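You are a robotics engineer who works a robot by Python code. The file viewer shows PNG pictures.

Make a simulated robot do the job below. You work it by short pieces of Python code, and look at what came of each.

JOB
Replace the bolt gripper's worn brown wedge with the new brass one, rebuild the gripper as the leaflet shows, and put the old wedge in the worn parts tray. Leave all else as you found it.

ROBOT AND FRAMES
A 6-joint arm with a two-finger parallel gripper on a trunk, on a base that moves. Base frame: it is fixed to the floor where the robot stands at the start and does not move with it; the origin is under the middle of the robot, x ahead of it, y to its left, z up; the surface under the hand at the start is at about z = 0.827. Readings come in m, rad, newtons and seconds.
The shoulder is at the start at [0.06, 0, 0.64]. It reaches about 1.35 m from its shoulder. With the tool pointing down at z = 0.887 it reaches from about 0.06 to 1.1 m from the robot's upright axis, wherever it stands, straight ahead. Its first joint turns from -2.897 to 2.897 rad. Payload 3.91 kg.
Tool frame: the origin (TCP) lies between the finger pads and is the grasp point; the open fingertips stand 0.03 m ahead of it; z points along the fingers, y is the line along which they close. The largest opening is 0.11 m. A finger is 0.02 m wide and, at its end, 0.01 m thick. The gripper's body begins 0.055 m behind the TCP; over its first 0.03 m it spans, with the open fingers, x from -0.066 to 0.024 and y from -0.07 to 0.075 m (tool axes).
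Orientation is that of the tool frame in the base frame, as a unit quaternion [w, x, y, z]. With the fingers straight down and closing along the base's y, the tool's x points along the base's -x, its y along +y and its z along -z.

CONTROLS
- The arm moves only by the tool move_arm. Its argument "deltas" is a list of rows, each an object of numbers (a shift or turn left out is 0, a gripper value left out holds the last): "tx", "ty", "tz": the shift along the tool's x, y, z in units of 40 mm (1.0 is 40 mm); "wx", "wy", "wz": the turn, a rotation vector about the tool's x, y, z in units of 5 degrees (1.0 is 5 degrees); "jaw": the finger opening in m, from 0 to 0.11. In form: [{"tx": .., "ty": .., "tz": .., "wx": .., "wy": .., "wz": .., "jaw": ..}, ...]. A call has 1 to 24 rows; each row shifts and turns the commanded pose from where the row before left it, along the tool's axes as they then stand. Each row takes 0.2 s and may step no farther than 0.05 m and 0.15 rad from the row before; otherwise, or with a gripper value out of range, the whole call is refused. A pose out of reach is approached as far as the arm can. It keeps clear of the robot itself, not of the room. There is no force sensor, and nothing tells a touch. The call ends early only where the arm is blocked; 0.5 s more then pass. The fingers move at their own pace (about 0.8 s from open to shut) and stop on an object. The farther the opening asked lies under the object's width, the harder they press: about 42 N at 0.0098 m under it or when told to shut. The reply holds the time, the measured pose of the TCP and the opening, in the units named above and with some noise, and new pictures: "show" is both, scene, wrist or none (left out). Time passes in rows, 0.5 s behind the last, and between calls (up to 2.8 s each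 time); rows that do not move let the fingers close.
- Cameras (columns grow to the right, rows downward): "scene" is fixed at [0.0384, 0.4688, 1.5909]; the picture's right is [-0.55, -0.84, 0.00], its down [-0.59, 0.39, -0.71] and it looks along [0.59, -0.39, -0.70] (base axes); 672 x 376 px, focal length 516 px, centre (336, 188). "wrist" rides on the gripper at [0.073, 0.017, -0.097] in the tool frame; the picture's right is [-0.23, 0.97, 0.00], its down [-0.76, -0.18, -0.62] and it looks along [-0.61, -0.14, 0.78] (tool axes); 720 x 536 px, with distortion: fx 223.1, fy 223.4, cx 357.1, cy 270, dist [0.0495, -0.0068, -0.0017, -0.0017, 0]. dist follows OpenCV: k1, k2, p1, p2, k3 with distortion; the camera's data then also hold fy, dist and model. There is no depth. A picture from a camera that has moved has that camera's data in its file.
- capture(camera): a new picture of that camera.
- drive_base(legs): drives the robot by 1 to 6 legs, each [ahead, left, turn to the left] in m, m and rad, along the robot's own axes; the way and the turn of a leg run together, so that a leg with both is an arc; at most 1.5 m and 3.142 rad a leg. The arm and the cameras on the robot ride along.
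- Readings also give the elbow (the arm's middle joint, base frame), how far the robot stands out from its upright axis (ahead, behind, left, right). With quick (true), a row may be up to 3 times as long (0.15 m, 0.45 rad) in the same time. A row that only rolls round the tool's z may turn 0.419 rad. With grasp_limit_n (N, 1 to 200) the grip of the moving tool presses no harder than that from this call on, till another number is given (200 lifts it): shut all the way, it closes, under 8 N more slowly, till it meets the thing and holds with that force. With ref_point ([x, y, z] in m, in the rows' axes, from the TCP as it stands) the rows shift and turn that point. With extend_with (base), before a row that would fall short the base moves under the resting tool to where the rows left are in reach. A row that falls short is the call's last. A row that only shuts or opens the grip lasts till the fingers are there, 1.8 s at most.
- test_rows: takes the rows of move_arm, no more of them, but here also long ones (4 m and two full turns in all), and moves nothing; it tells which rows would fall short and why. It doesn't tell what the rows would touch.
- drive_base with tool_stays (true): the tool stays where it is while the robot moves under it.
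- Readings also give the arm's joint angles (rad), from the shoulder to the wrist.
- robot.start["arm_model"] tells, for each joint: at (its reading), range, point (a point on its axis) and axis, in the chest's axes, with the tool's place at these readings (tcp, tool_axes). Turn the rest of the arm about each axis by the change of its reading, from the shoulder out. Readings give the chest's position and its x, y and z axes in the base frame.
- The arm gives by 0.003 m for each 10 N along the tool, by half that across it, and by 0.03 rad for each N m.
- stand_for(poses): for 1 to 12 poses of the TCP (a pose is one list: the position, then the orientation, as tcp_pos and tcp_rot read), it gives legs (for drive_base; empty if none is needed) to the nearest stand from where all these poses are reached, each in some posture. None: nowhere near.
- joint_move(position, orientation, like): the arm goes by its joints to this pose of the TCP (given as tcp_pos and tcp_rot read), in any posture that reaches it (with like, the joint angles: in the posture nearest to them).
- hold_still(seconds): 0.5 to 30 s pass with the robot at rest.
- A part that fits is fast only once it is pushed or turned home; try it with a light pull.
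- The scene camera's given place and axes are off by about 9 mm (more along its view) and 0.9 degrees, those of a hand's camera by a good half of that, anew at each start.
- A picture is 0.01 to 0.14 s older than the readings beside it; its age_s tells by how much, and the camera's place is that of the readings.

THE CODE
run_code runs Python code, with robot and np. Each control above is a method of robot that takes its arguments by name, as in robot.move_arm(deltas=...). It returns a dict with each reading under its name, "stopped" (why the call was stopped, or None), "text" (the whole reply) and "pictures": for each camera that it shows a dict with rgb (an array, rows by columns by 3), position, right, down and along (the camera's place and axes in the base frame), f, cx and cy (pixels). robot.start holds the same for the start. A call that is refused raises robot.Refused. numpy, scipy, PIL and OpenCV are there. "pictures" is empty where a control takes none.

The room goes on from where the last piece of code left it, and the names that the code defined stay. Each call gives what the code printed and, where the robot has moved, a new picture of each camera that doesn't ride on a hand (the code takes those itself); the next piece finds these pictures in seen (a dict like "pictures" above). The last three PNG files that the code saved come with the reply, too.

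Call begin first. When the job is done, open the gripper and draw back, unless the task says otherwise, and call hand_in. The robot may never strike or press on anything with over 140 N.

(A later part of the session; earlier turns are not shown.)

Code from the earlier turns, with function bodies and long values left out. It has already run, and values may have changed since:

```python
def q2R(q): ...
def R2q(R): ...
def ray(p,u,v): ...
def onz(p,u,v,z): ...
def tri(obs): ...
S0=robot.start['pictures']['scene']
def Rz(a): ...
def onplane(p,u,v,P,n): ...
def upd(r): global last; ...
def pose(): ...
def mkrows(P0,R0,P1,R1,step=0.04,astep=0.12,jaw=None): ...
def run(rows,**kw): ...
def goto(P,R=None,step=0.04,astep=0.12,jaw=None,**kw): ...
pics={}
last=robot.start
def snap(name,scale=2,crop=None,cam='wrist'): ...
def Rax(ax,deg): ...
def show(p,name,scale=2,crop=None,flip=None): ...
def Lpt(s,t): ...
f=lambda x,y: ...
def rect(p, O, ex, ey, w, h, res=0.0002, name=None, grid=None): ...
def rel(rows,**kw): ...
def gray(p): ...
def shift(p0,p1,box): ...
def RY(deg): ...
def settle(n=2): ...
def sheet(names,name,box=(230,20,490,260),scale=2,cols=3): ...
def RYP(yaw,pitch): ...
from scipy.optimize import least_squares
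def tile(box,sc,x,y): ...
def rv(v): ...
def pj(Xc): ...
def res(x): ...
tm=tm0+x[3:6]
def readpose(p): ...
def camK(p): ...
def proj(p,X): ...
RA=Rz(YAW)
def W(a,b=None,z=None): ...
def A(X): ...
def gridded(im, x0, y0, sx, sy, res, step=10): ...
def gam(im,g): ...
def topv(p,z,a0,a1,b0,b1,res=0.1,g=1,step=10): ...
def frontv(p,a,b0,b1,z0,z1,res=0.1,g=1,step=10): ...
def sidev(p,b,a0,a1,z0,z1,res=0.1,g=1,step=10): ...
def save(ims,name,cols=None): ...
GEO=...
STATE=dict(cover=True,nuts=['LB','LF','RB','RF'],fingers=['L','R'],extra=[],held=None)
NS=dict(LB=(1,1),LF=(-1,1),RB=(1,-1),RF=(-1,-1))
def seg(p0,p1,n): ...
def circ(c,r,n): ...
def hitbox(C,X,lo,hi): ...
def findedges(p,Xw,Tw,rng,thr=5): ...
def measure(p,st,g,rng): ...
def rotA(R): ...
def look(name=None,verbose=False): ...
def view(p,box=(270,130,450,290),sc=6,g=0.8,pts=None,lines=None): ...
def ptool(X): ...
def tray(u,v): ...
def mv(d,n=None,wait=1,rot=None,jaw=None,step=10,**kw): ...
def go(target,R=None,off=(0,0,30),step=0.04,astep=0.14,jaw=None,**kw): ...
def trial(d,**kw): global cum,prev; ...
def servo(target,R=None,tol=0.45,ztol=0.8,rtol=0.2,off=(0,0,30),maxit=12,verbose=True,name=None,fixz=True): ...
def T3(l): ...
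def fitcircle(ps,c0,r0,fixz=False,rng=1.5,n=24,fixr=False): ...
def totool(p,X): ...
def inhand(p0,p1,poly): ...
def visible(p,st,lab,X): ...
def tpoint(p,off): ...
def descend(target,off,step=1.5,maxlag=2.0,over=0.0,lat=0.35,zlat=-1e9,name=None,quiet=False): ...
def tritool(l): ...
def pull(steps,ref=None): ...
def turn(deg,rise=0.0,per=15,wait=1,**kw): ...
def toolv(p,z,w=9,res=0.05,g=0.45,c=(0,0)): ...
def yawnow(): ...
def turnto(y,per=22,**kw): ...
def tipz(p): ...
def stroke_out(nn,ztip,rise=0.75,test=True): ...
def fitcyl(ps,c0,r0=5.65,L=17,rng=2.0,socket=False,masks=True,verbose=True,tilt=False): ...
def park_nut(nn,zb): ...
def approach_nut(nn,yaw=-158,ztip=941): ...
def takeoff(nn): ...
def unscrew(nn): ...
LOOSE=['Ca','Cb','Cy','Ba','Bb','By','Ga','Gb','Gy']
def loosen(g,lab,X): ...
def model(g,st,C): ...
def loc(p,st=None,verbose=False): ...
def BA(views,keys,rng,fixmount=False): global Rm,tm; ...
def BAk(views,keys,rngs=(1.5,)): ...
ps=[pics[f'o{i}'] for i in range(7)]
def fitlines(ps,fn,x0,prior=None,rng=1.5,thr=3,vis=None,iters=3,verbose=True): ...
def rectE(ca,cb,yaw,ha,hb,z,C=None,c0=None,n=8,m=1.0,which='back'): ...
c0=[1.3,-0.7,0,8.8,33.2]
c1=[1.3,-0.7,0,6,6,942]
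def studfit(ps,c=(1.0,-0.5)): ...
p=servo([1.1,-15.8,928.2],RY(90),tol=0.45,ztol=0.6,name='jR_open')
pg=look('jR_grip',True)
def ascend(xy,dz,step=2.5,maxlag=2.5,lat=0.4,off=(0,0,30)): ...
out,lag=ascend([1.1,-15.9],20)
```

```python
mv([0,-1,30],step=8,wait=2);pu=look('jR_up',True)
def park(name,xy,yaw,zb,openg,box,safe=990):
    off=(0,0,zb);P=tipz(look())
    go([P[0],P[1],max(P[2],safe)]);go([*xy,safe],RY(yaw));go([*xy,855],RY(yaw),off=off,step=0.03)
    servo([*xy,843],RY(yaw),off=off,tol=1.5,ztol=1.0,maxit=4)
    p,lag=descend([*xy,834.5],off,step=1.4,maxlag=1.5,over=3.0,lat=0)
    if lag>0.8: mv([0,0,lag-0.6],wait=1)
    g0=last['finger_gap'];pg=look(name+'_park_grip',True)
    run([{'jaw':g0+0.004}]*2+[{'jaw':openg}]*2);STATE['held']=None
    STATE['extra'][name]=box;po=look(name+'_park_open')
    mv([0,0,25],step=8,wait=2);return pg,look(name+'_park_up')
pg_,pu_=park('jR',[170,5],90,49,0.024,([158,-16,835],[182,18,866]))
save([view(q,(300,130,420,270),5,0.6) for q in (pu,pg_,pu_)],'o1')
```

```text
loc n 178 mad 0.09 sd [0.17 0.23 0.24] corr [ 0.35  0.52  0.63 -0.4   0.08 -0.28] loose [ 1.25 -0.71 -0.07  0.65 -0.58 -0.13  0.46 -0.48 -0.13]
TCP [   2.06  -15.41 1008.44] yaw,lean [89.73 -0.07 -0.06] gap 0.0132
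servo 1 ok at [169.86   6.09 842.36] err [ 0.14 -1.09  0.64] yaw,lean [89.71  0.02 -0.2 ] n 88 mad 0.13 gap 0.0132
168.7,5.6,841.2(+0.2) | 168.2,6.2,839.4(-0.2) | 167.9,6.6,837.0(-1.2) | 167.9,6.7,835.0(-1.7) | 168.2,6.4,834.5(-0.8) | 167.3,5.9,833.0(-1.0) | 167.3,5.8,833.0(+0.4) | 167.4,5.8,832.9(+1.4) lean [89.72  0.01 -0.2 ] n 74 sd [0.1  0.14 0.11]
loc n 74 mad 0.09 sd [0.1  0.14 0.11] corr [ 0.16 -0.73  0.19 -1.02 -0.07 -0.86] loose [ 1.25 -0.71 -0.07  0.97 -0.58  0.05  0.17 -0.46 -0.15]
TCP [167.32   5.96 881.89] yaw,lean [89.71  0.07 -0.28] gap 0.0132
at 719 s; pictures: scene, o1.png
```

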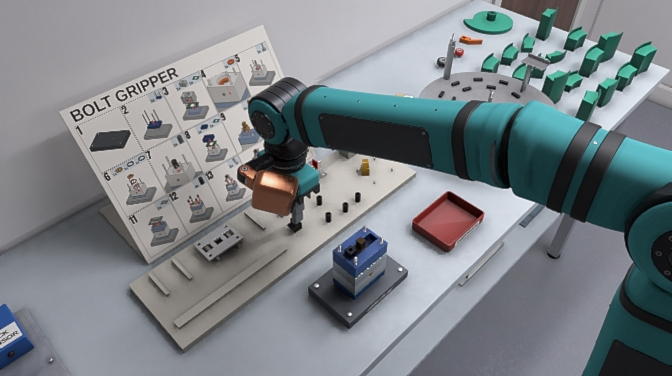

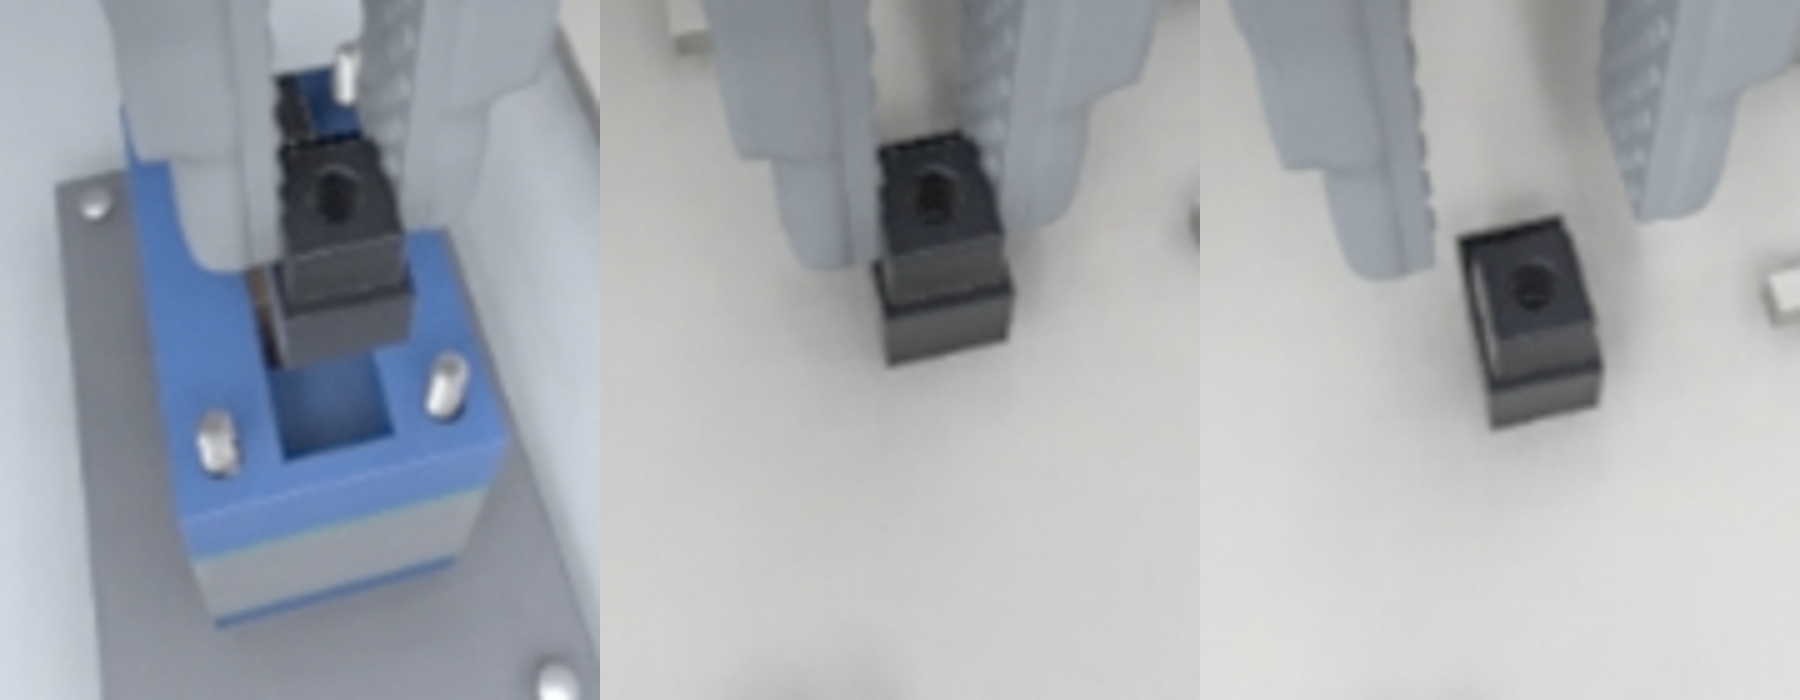

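```python
P=tipz(look());go([P[0],P[1],985],step=0.035)
go([0,0,985],RY(90),jaw=0.06)
def survey(tag,views,z=962):
    ps=[]
    for i,(yaw,da) in enumerate(views):
        R=RY(yaw);t=-(RA.T@R[:,0])*da
        if abs(yaw-yawnow())>100: turnto(yaw)
        go([t[0],t[1],z],R);settle();ps.append(look(f'{tag}{i}'))
    BAk([f'{tag}{i}' for i in range(len(views))],LOOSE if STATE['cover'] else LOOSE[3:]);return ps
ps=survey('q',[(90,20),(0,20),(-90,50),(-90,0)])
x=fitcircle(ps,[1.0,22.6,938.2],3.25);print('jawL',x)
save([topv(q,926.25,-32,32,-44,44,0.14,0.55) for q in ps],'o1',2)
tg=[x[0][0],15.3]
go([*tg,965],RY(-90),jaw=0.02)
servo([*tg,948],RY(-90),tol=0.6,ztol=1.5,maxit=6)
p,lag=descend([*tg,928.2],(0,0,30),step=4,maxlag=2.4,lat=0.4)
p=servo([*tg,928.2],RY(-90),tol=0.45,ztol=0.6,name='jL_open')
run([{'jaw':0.0}]*3);pg=look('jL_grip',True);print(tipz(pg))
save([view(q,(300,150,420,270),5,0.6) for q in (p,pg)],'o2')
```

```text
n 649 mad 0.118 ds mean [ 0.02  0.13 -0.06 -0.17  0.15 -0.21] sd [0.23 0.32 0.55 0.14 0.29 0.41]
{'Ba': 0.98, 'Bb': -0.68, 'By': -0.08, 'Ga': 0.69, 'Gb': -0.79, 'Gy': 0.16} [0.08 0.11 0.08 0.24 0.25 0.48]
jawL (array([  1.37,  22.2 , 938.34,   3.26]), np.float64(0.15))
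servo 5 ok at [  1.21  14.92 948.47] err [ 0.16  0.38 -0.47] yaw,lean [-89.85   0.13   0.12] n 185 mad 0.13 gap 0.0202
1.5,14.3,944.3(-0.1) | 1.0,14.4,941.2(+0.7) | 1.2,15.0,937.1(+0.6) | 1.5,15.8,933.1(+0.6) | 1.1,15.8,930.1(+1.7) | 1.1,15.8,930.1(+1.9) lean [-89.81   0.13   0.13] n 175 sd [0.11 0.18 0.2 ]
servo 6 ok at [  1.48  14.97 927.83] err [-0.11  0.33  0.37] yaw,lean [-89.82   0.16   0.12] n 171 mad 0.13 gap 0.0202
loc n 176 mad 0.11 sd [0.11 0.18 0.19] corr [-0.18  0.35  0.63 -0.66  0.43 -0.14] loose [ 1.25 -0.71 -0.07  1.09 -0.78 -0.11  0.74 -0.71  0.06]
TCP [  1.94  14.89 958.09] yaw,lean [-89.85  -0.09   0.09] gap 0.0134
[  1.8898  14.9339 928.0905]
at 745 s; pictures: scene, o1.png, o2.png
```

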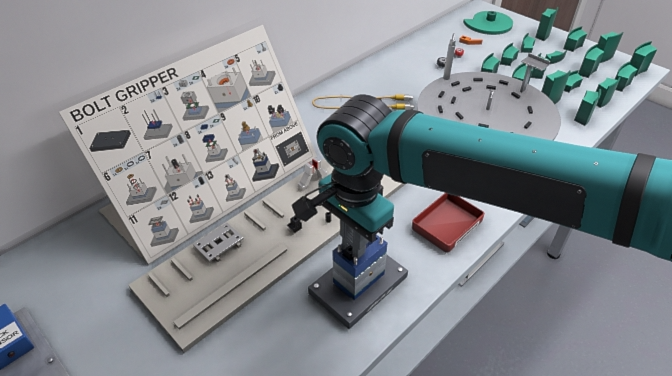

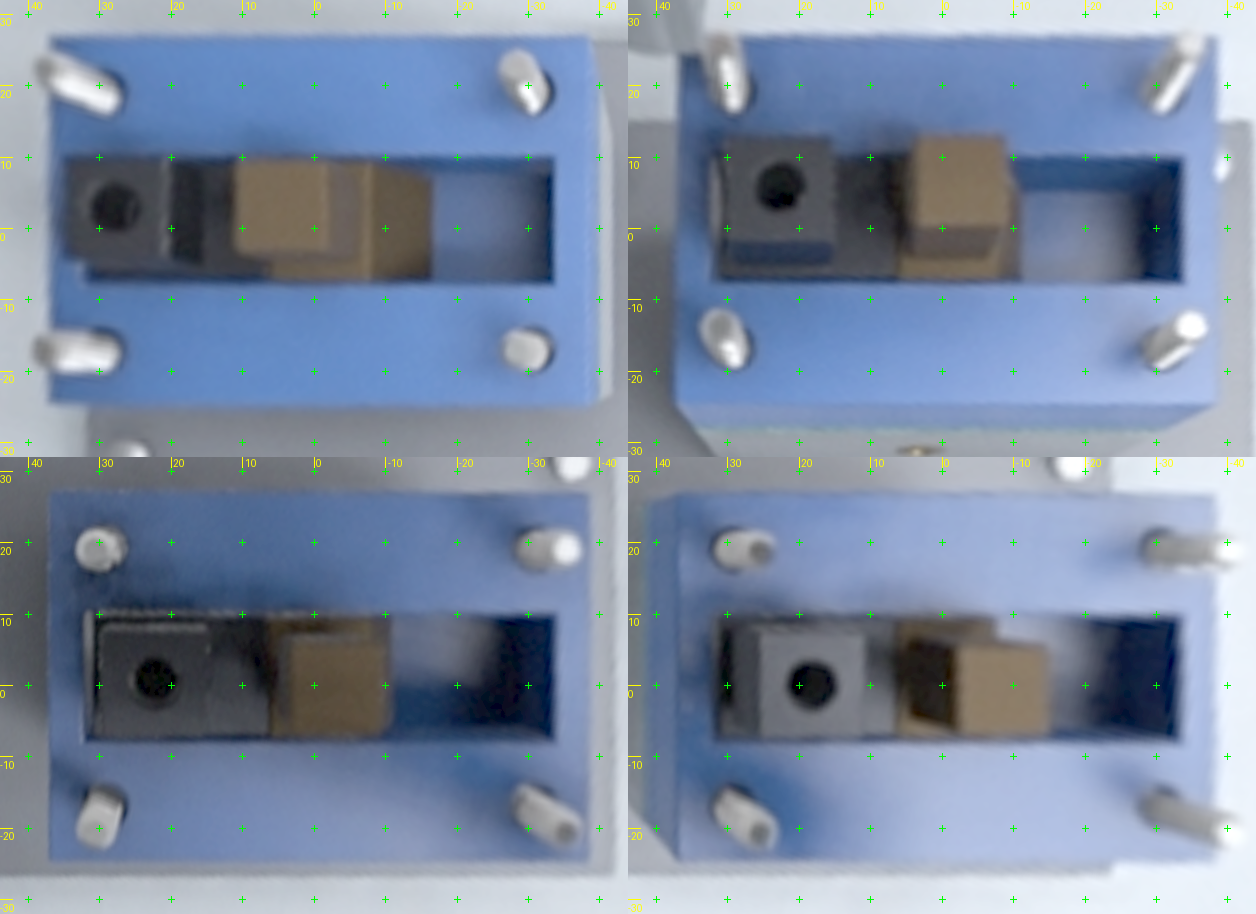

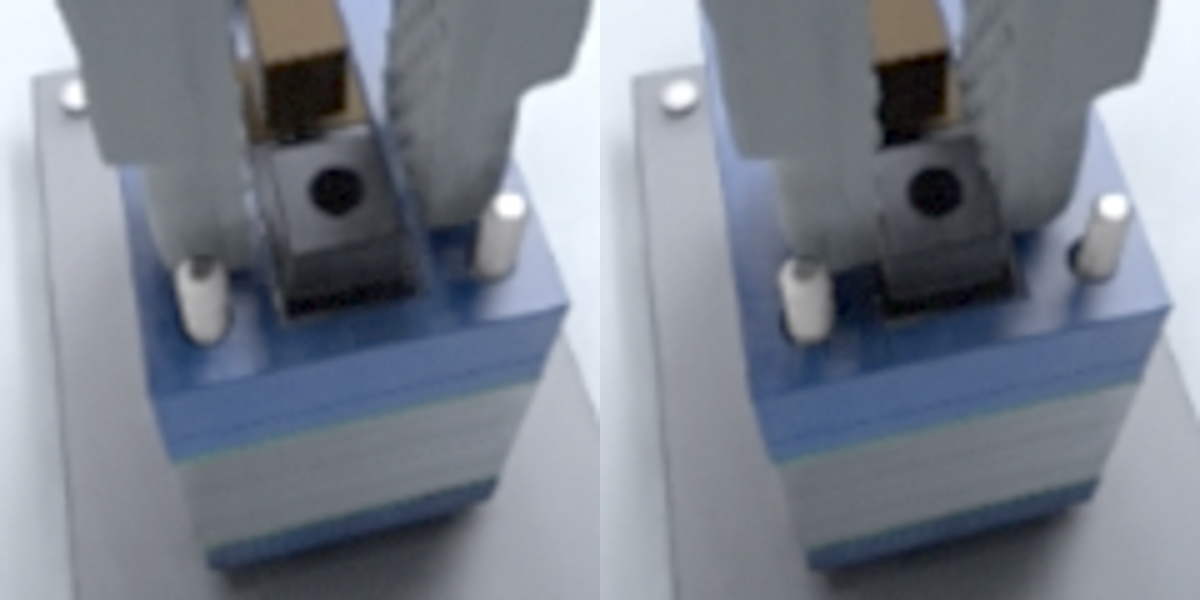

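```python
STATE['held']=([-12,-11,18],[19,11,52])
out,lag=ascend([1.5,15.3],20);assert lag<2.5
mv([0,1,30],step=8,wait=2);pu=look('jL_up',True)
STATE['extra']['jaws']=([-10,-10,926],[11,10,943])
pg_,pu_=park('jL',[176,50],-90,48,0.024,([164,38,835],[188,72,866]))
save([view(q,(300,130,420,270),5,0.6) for q in (pu,pg_,pu_)],'o1')
```

```text
1.5,14.9,929.7(+0.9) | 1.7,15.7,932.4(+0.7) | 1.2,15.8,935.5(+0.1) | 0.8,15.8,938.2(-0.1) | 1.4,14.6,939.8(+0.8) | 1.6,15.4,941.6(+1.5) | 1.9,14.9,944.4(+1.2) | 1.3,14.9,947.2(+0.9) gap 0.0134
loc n 191 mad 0.12 sd [0.16 0.21 0.25] corr [-0.29  0.18  0.47  0.27  0.02  0.61] loose [ 1.25 -0.71 -0.07  0.95 -0.77 -0.07  0.74 -0.7   0.11]
TCP [   1.67   15.59 1007.21] yaw,lean [-89.84   0.16   0.11] gap 0.0134
servo 2 ok at [176.56  49.76 843.14] err [-0.56  0.24 -0.14] yaw,lean [-89.74   0.27  -0.06] n 81 mad 0.09 gap 0.0134
176.9,49.6,841.5(-0.2) | 176.5,50.1,839.9(-0.4) | 176.1,49.1,838.2(-0.8) | 176.4,49.0,836.6(-1.0) | 175.9,49.5,836.0(-0.1) | 175.4,48.7,834.5(-0.2) | 175.8,49.8,834.0(+0.7) | 175.6,49.3,834.0(+2.0) | LAG lean [-89.81   0.36   0.14] n 70 sd [0.12 0.18 0.11]
loc n 70 mad 0.09 sd [0.11 0.18 0.11] corr [-0.16 -0.2   0.01  0.2  -0.38 -0.3 ] loose [ 1.25 -0.71 -0.07  0.98 -0.68 -0.08  0.59 -0.79  0.1 ]
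TCP [175.33  49.15 881.99] yaw,lean [-89.81   0.35   0.14] gap 0.0134
at 766 s; pictures: scene, o1.png
```

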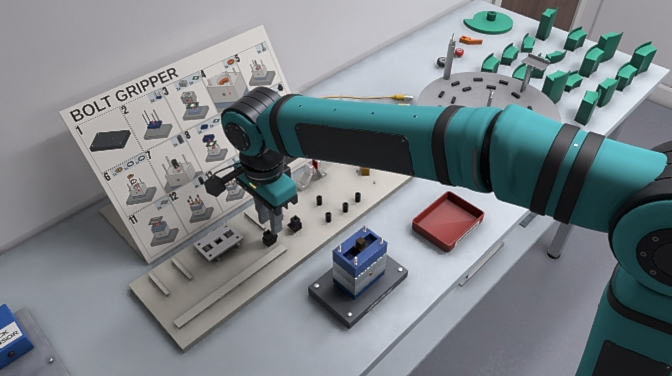

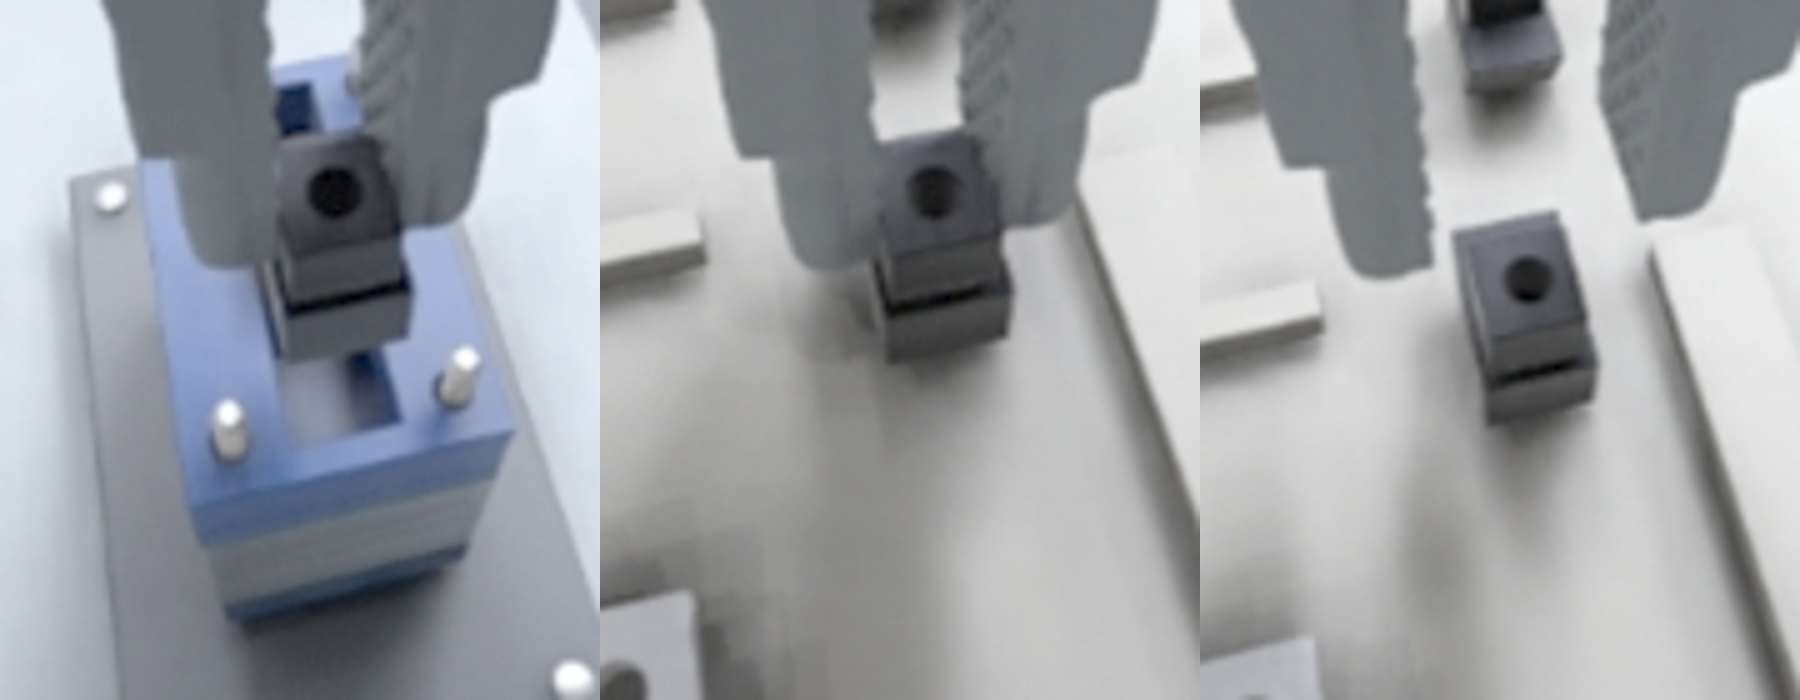

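```python
P=tipz(look());go([P[0],P[1],985],step=0.035)
go([0,0,985],RY(-90),jaw=0.06)
ps=survey('r',[(-90,0),(-90,50),(0,20),(90,50),(90,0)])
c1=[1.4,-0.7,0,6,6,942.2]
stem=fitlines(ps,lambda x,C:rectE(*x,C,c1),c1)
save([topv(q,926.25,-32,32,-44,44,0.14,0.55) for q in ps],'o1',3)
tg=list(stem[:2])
go([*tg,965],RY(90),jaw=0.022)
servo([*tg,950],RY(90),tol=0.8,ztol=1.5,maxit=6)
mv([0,0,-19],step=5)
p=servo([*tg,930],RY(90),tol=0.45,ztol=0.6,name='w_open')
run([{'jaw':0.0}]*3);pg=look('w_grip',True);print(tipz(pg))
save([view(q,(300,150,420,270),5,0.6) for q in (p,pg)],'o2')
```

```text
n 904 mad 0.12 ds mean [ 0.17  0.13 -0.02 -0.08  0.19  0.05] sd [0.2  0.34 0.39 0.25 0.58 0.38]
{'Ba': 0.99, 'Bb': -0.64, 'By': -0.13, 'Ga': 1.25, 'Gb': -0.03, 'Gy': -1.05} [0.07 0.08 0.07 0.49 0.5  0.81]
[  1.    -0.75   0.39   6.8    5.79 942.06] n 64 mad 0.13
servo 2 ok at [  1.29  -1.37 950.24] err [-0.29  0.62 -0.24] yaw,lean [90.02  0.12 -0.06] n 172 mad 0.09 gap 0.022
servo 3 ok at [  1.35  -0.58 930.08] err [-0.35 -0.17 -0.08] yaw,lean [90.03  0.05 -0.06] n 217 mad 0.10 gap 0.022
loc n 216 mad 0.11 sd [0.11 0.11 0.17] corr [ 0.26  0.96  0.85  0.08  0.   -0.24] loose [ 1.25 -0.71 -0.07  0.83 -0.5  -0.18  0.98 -0.26 -0.79]
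TCP [  0.97  -0.47 960.15] yaw,lean [90.03  0.01 -0.1 ] gap 0.0108
[  0.9724  -0.5189 930.1509]
at 787 s; pictures: scene, o1.png, o2.png
```

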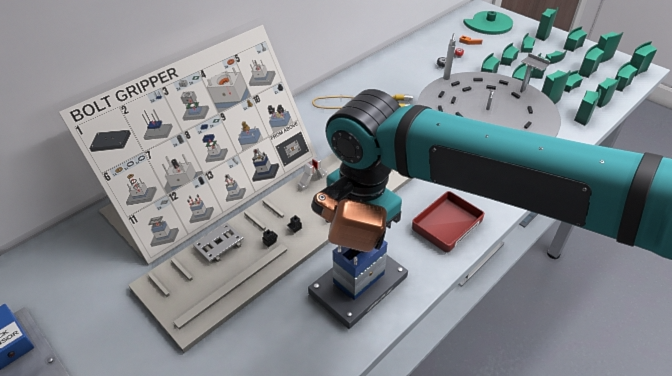

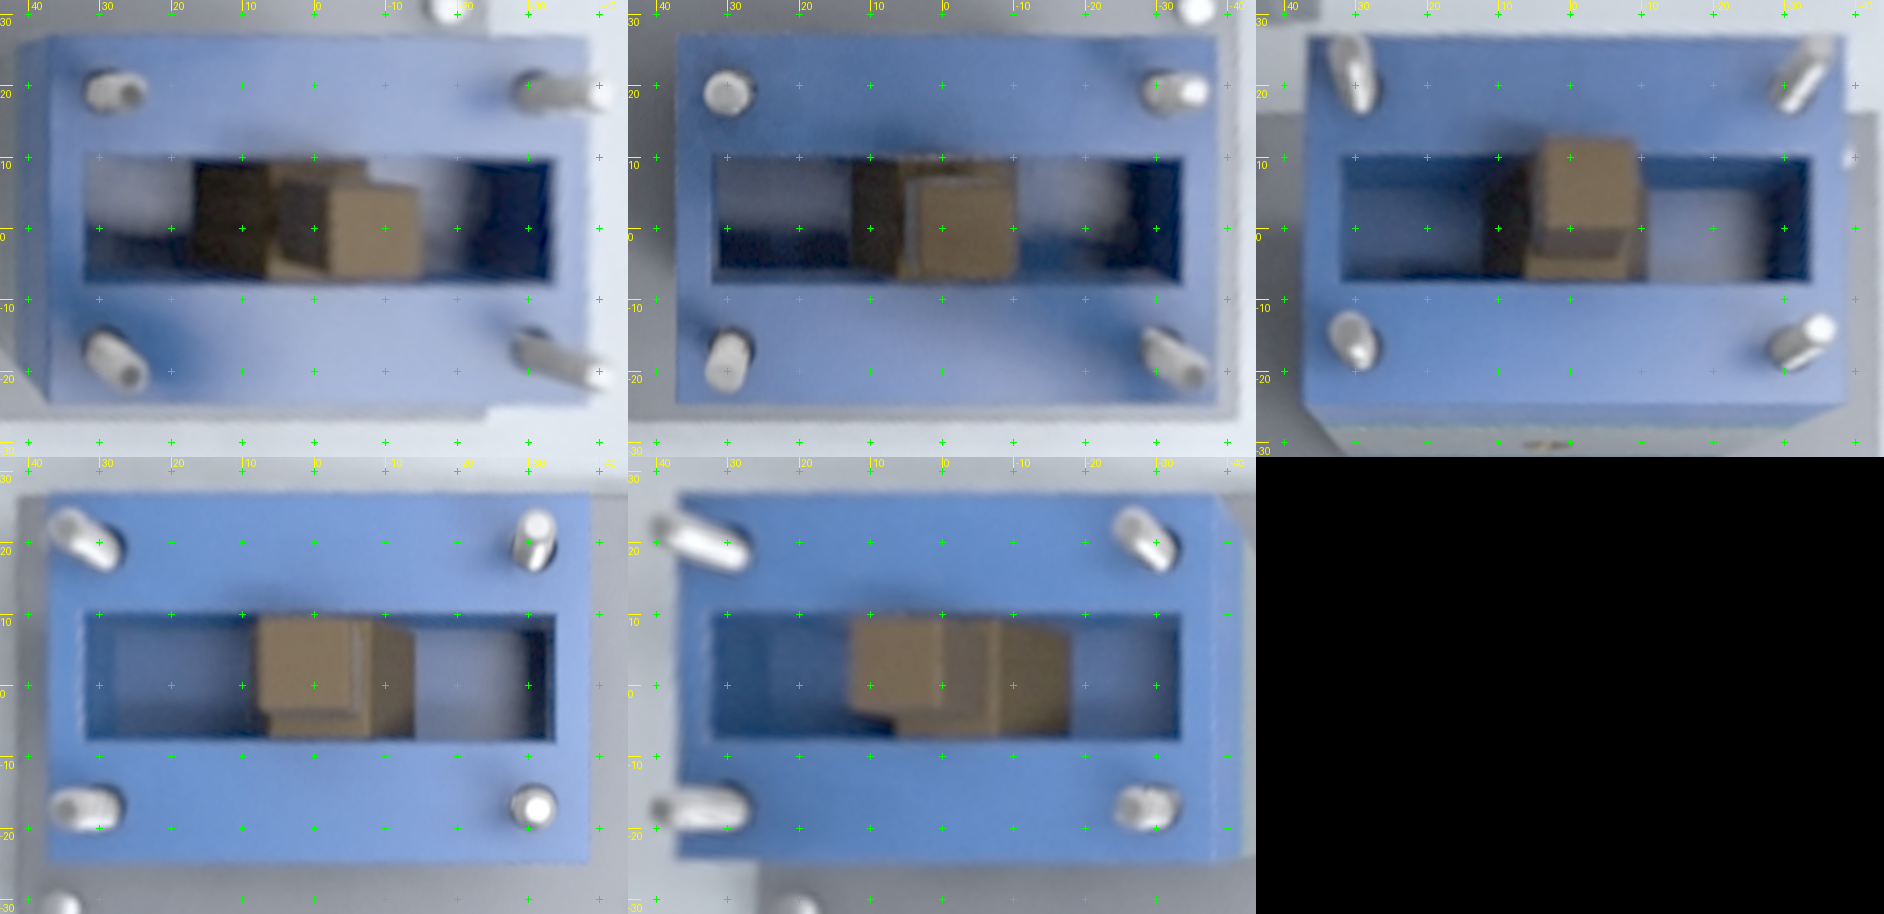

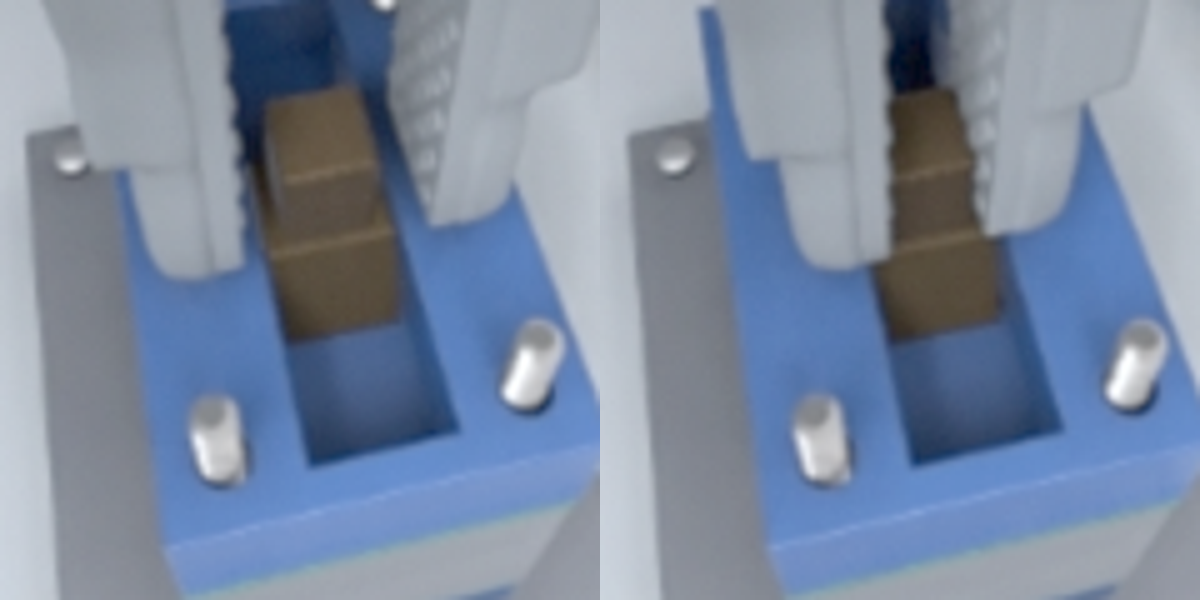

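```python
GEO.update(Ga=0.65,Gb=-0.6,Gy=0.0)
STATE['held']=([-15,-11,15],[15,11,53])
out,lag=ascend([1.1,-0.6],20,step=2);assert lag<2.5
mv([0,0,30],step=8,wait=2);pu=look('w_up',True)
STATE['extra'].pop('jaws')
mv([0,55,-10],step=15,wait=2);p1=look('e0',True)
mv([0,-20,0],step=15);turnto(0,wait=2);go([50,0,970],RY(0));settle();p2=look('e1',True)
save([view(pu,(300,130,420,270),4,0.6)]+[topv(q,910.5,-32,32,-44,44,0.14,0.55) for q in (p1,p2)],'o1')
print([A(onz(pics['g0'],*f(x,y),0.85)).round(0) for x,y in [(1178,405),(1342,367),(1466,527),(1270,585)]])
print([A(onz(S0,x/3,y/3,0.85)).round(0) for x,y in [(1240,662),(1345,575),(1450,638),(1345,735)]])
```

```text
0.8,-1.0,931.9(+0.2) | 1.0,-1.6,934.2(-0.1) | 0.8,-1.1,936.4(-0.3) | 0.7,-1.0,937.3(+0.8) | 0.5,-1.0,940.2(-0.1) | 1.2,-0.8,942.6(-0.5) | 1.5,-0.0,944.6(-0.5) | 1.8,0.4,947.3(-1.2) | 0.5,-0.3,949.3(-1.2) | 0.8,-0.2,950.9(-0.7) gap 0.0108
loc n 176 mad 0.08 sd [0.17 0.17 0.23] corr [ 0.27  0.34  0.13 -0.45  0.33  0.22] loose [ 1.25 -0.71 -0.07  0.74 -0.62 -0.25  0.54 -0.56 -0.05]
TCP [   1.06   -0.77 1011.29] yaw,lean [90.04  0.04 -0.05] gap 0.0108
loc n 182 mad 0.10 sd [0.17 0.18 0.16] corr [-0.09  0.31  0.92  0.04 -0.09 -0.38] loose [ 1.25 -0.71 -0.07  0.69 -0.76 -0.22  0.65 -0.6   0.  ]
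TCP [   1.92   54.08 1001.43] yaw,lean [90.06  0.05 -0.11] gap 0.0108
loc n 222 mad 0.13 sd [0.16 0.17 0.14] corr [ 0.78  0.06 -0.4  -0.31  0.71  1.1 ] loose [ 1.25 -0.71 -0.07  0.98 -0.56 -0.11  0.65 -0.6   0.  ]
TCP [  50.21    1.5  1000.47] yaw,lean [-0.25 -0.16  0.05] gap 0.0108
[array([  18., -167.,  850.]), array([  16., -275.,  850.]), array([ -66., -276.,  850.]), array([ -67., -165.,  850.])]
[array([  15., -173.,  850.]), array([  14., -284.,  850.]), array([ -68., -286.,  850.]), array([ -69., -172.,  850.])]
at 801 s; pictures: scene, o1.png
```

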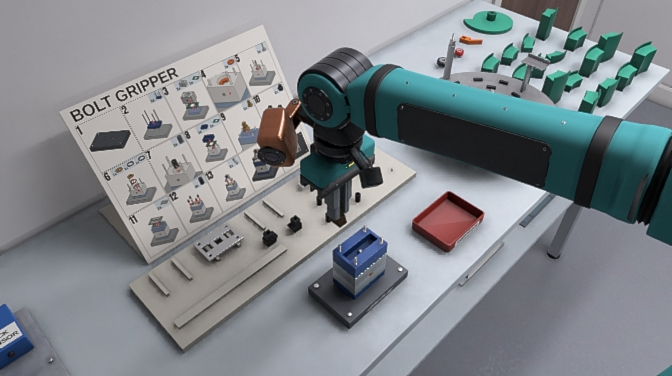

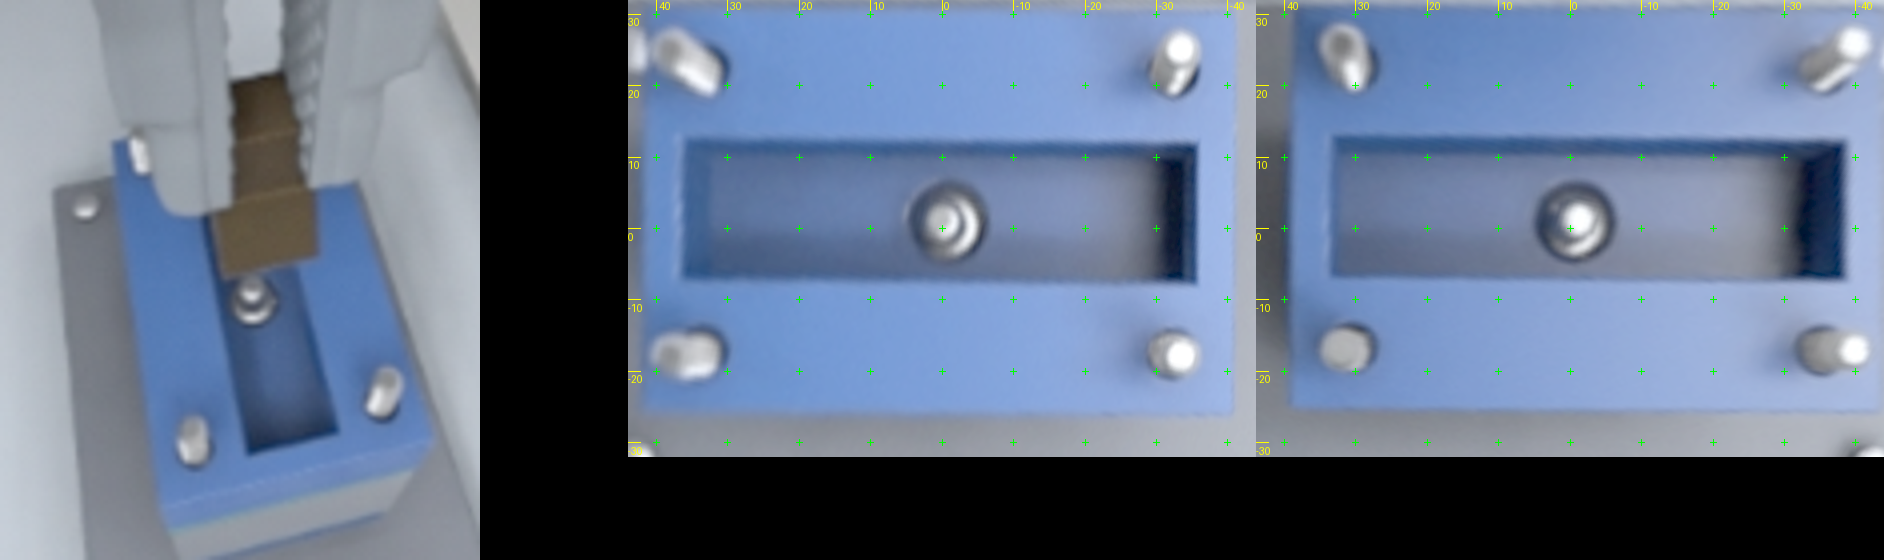

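```python
go([-25,-221,990],RY(0))
R=RYP(0,30);P=W(-80,-215,935);P0,R0=pose()
print(robot.test_rows(deltas=mkrows(P0,R0,P,R,1,1.5))['text'][:150])
goto(P,R);settle();p=look('tray0')
save([view(p,(250,100,470,260),4,0.8),frontv(p,-68,-285,-155,820,870,0.15)],'o1',1)
```

```text
every row is in reach
at [ 0.4202 -0.0773  0.9347] err mm [-3.6379 -0.6763 -0.3   ] rot err deg [-0.03  0.05  0.14] gap 0.0108
at 805 s; pictures: scene, o1.png
```

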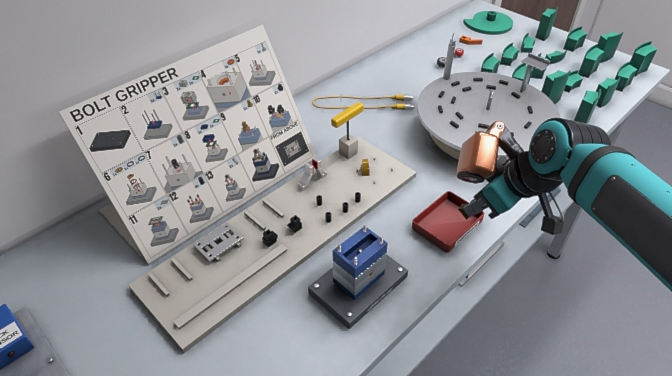

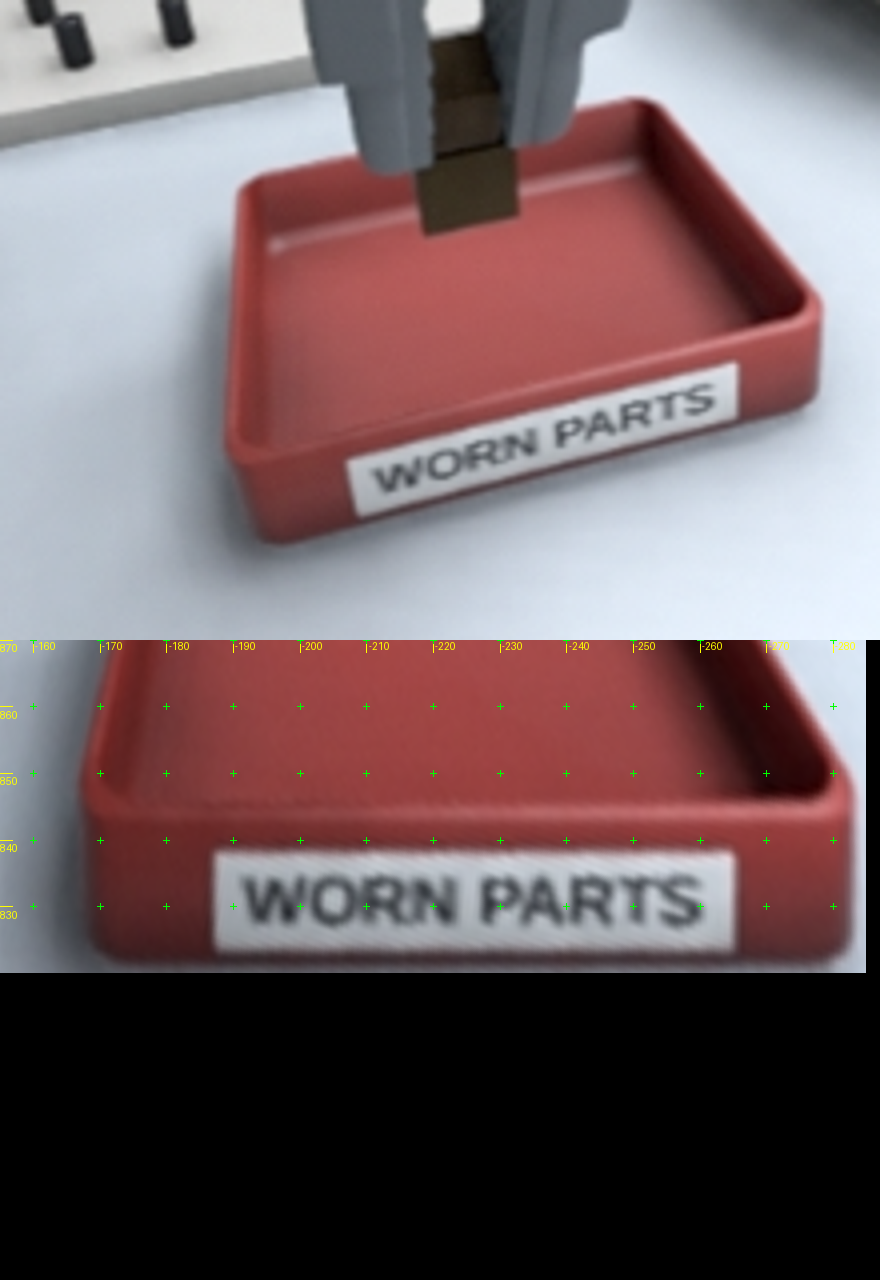

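```python
off=(0,0,49.6)
go([-28,-224,890],RY(0),off=off);go([-28,-224,850],RY(0),off=off,step=0.02)
servo([-28,-224,838],RY(0),off=off,tol=2,ztol=1.2,maxit=3)
p,lag=descend([-28,-224,827],off,step=1.5,maxlag=1.8,over=2,lat=0)
if lag>0.8: mv([0,0,lag-0.8],wait=1)
run([{'jaw':0.015}]*2+[{'jaw':0.03}]*2);STATE['held']=None
mv([0,0,40],step=10,wait=2);p=look('tray1')
save(view(p,(250,100,470,260),4,0.8),'o1')
```

```text
servo 1 ok at [ -26.86 -222.78  838.09] err [-1.14 -1.22 -0.09] yaw,lean [0.2  0.09 0.03] n 19 mad 0.08 gap 0.0108
-25.7,-223.2,836.6(+0.0) | -26.1,-223.1,835.8(+0.8) | -27.1,-223.1,834.2(+0.6) | -25.5,-224.2,833.4(+1.3) | -27.7,-223.0,832.0(+1.5) | -27.5,-221.4,829.0(-0.1) | -27.3,-222.9,828.0(+0.5) | -26.8,-222.1,826.4(+0.4) | -27.0,-222.5,825.3(+0.3) lean [0.21 0.07 0.11] n 10 sd [0.55 0.47 0.37]
at 817 s; pictures: scene, o1.png
```

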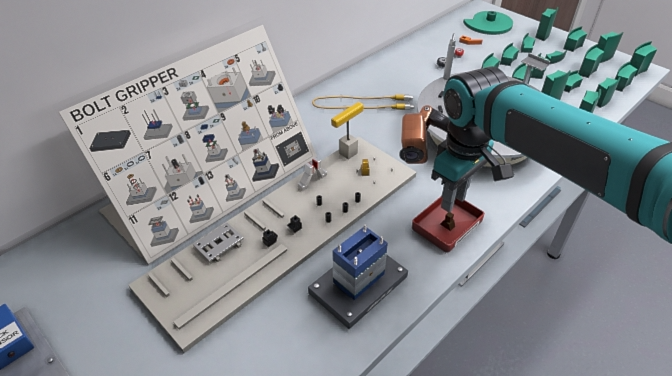

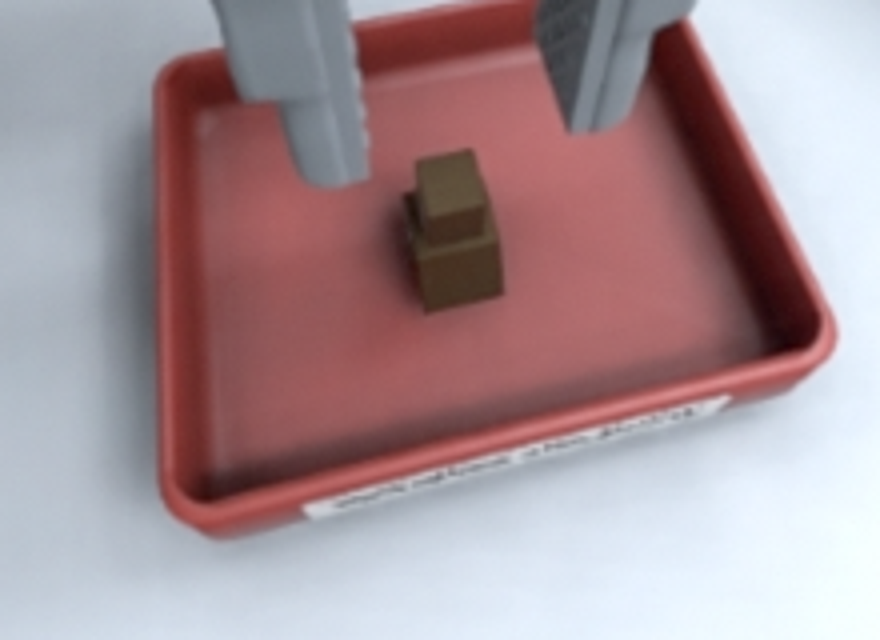

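```python
mv([0,0,70],step=30)
go([183,-212,975],RY(0),jaw=0.05)
ps=[]
for i,(yaw,da) in enumerate([(-38,0),(52,0),(142,0),(142,-15)]):
    R=RY(yaw);t=np.array([183,-212,0])-(RA.T@R[:,0])*da
    go([t[0],t[1],890],R);settle();ps.append(look(f'nw{i}',True))
c1=[183,-211.5,-38,6,6,866.2]
save([topv(q,866.2,163,203,-232,-192,0.08,1) for q in ps]+[topv(q,834.5,163,203,-232,-192,0.08,1) for q in ps],'o1',4)
```

```text
loc n 78 mad 0.05 sd [0.11 0.15 0.12] corr [-0.02  0.41 -0.32 -0.49  0.01 -0.56] loose [ 1.25 -0.71 -0.07  0.99 -0.64 -0.13  0.65 -0.6   0.  ]
TCP [ 182.54 -211.64  920.14] yaw,lean [-37.83   0.24  -0.07] gap 0.05
loc n 69 mad 0.07 sd [0.11 0.13 0.3 ] corr [-0.86 -0.18 -0.58 -0.74 -1.05 -0.29] loose [ 1.25 -0.71 -0.07  0.99 -0.64 -0.13  0.27 -0.58 -0.18]
TCP [ 186.39 -210.76  920.7 ] yaw,lean [51.69  0.09 -0.27] gap 0.05
loc n 75 mad 0.07 sd [0.14 0.11 0.13] corr [ 0.19  0.   -0.34  0.17 -0.11  0.24] loose [ 1.25 -0.71 -0.07  0.99 -0.64 -0.13  0.65 -0.6   0.  ]
TCP [ 181.12 -211.48  919.36] yaw,lean [142.24  -0.12   0.49] gap 0.05
loc n 93 mad 0.08 sd [0.11 0.1  0.15] corr [-0.38 -0.   -0.13 -0.75 -0.66 -0.2 ] loose [ 1.25 -0.71 -0.07  0.99 -0.64 -0.13  0.65 -0.6   0.  ]
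TCP [ 195.46 -221.66  921.78] yaw,lean [141.76  -0.1   -0.22] gap 0.05
at 830 s; pictures: scene, o1.png
```

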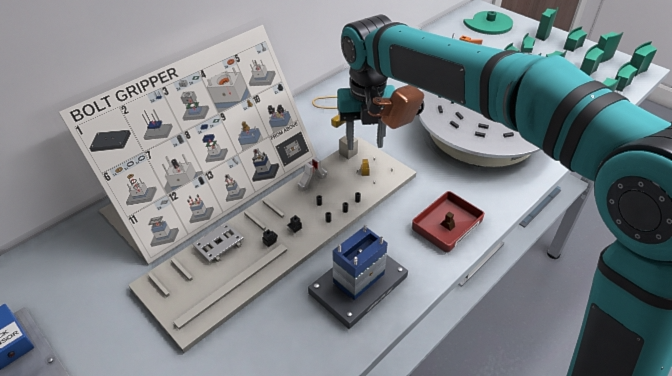

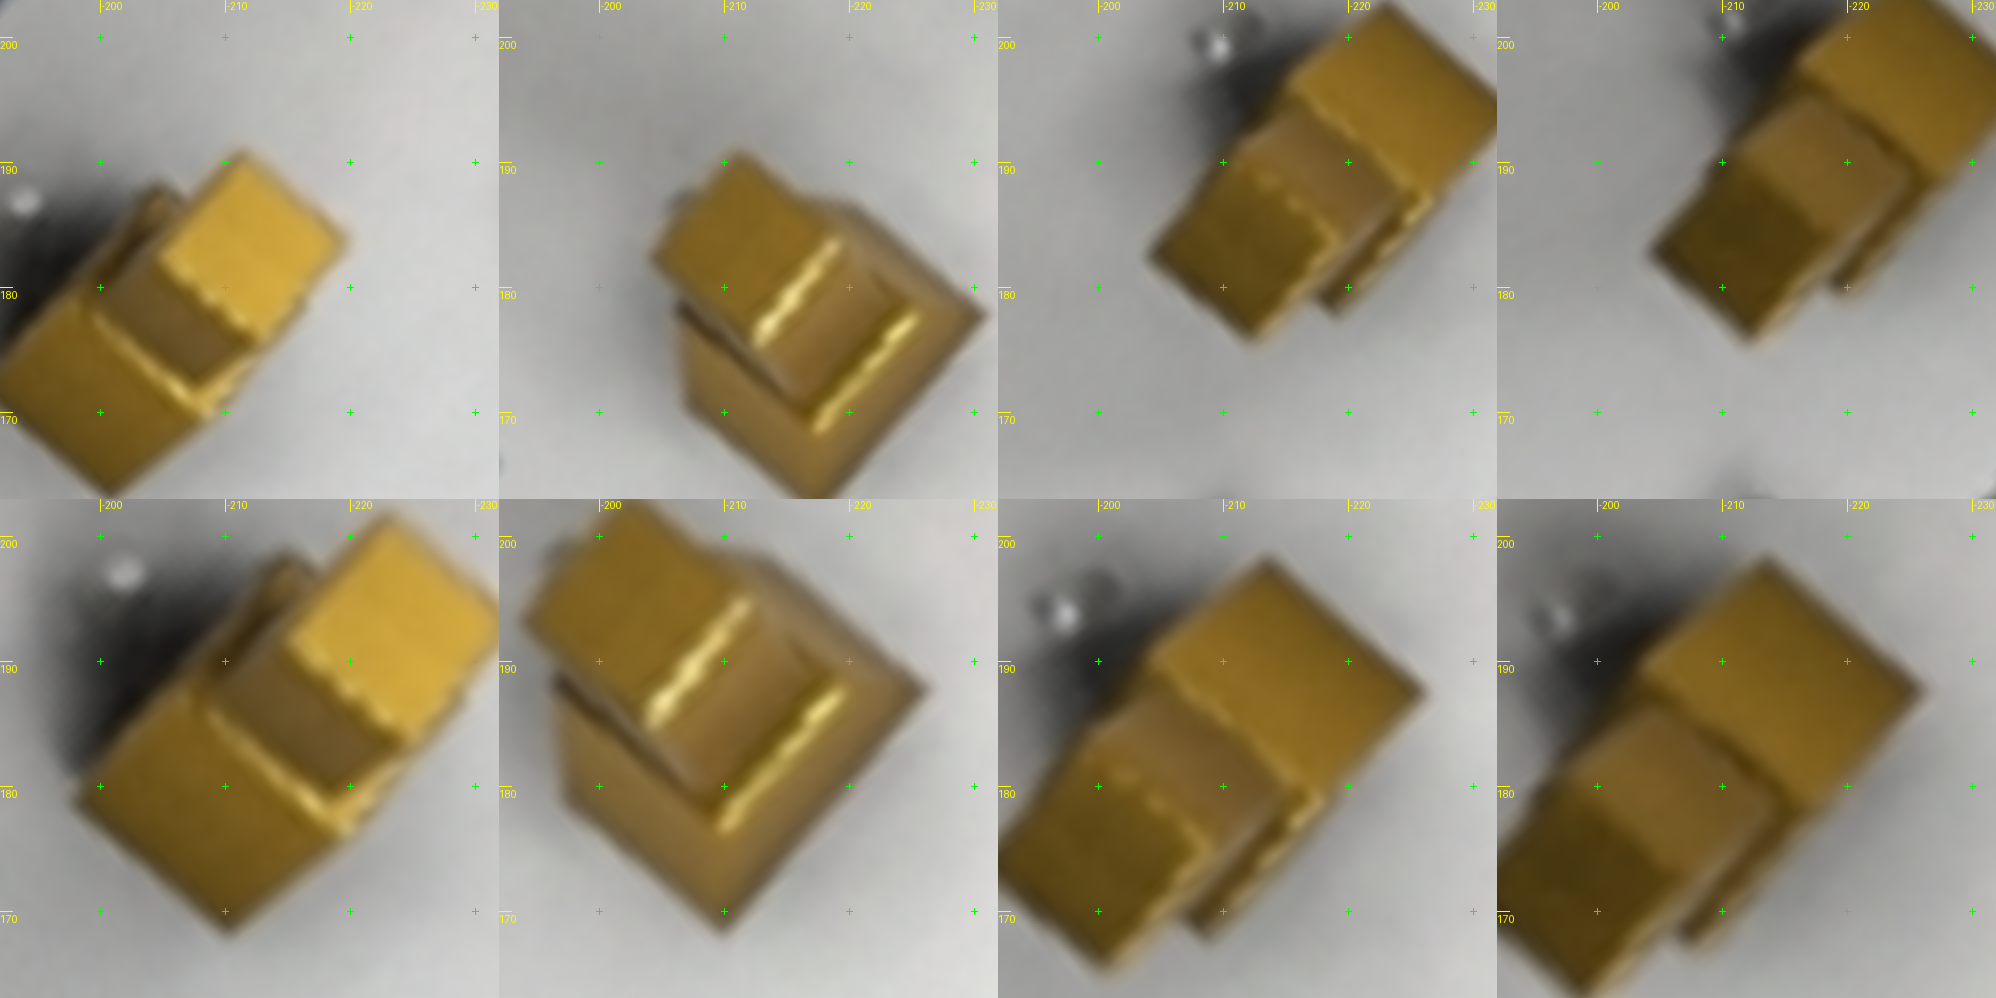

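```python
c1=[183.3,-211.7,-41,5.5,5.5,866.2]
ns=fitlines(ps,lambda x,C:rectE(*x,C,c1),c1)
c2=[183.3,-211.7,-41,12.6,8.3,834.5]
nb_=fitlines(ps,lambda x,C:rectE(*x,C,c2,which='front'),c2,[3,3,3,3,3,0.2])
wy=180+nb_[2];print(wy)
tg=[(ns[0]+nb_[0])/2,(ns[1]+nb_[1])/2]
go([*tg,885],RY(wy),jaw=0.022)
p=servo([*tg,876],RY(wy),tol=0.8,ztol=1.5,maxit=6)
save(view(p,(130,10,590,300),3),'o1')
```

```text
[ 183.13 -212.06  -38.31    5.88    6.25  866.  ] n 61 mad 0.15
[ 183.26 -211.8   -39.97   12.8     8.33  834.5 ] n 62 mad 0.09
140.0329728676708
servo 1 ok at [ 183.78 -211.78  876.71] err [-0.59 -0.15 -0.71] yaw,lean [140.23   0.19   0.12] n 61 mad 0.08 gap 0.0218
at 832 s; pictures: scene, o1.png
```

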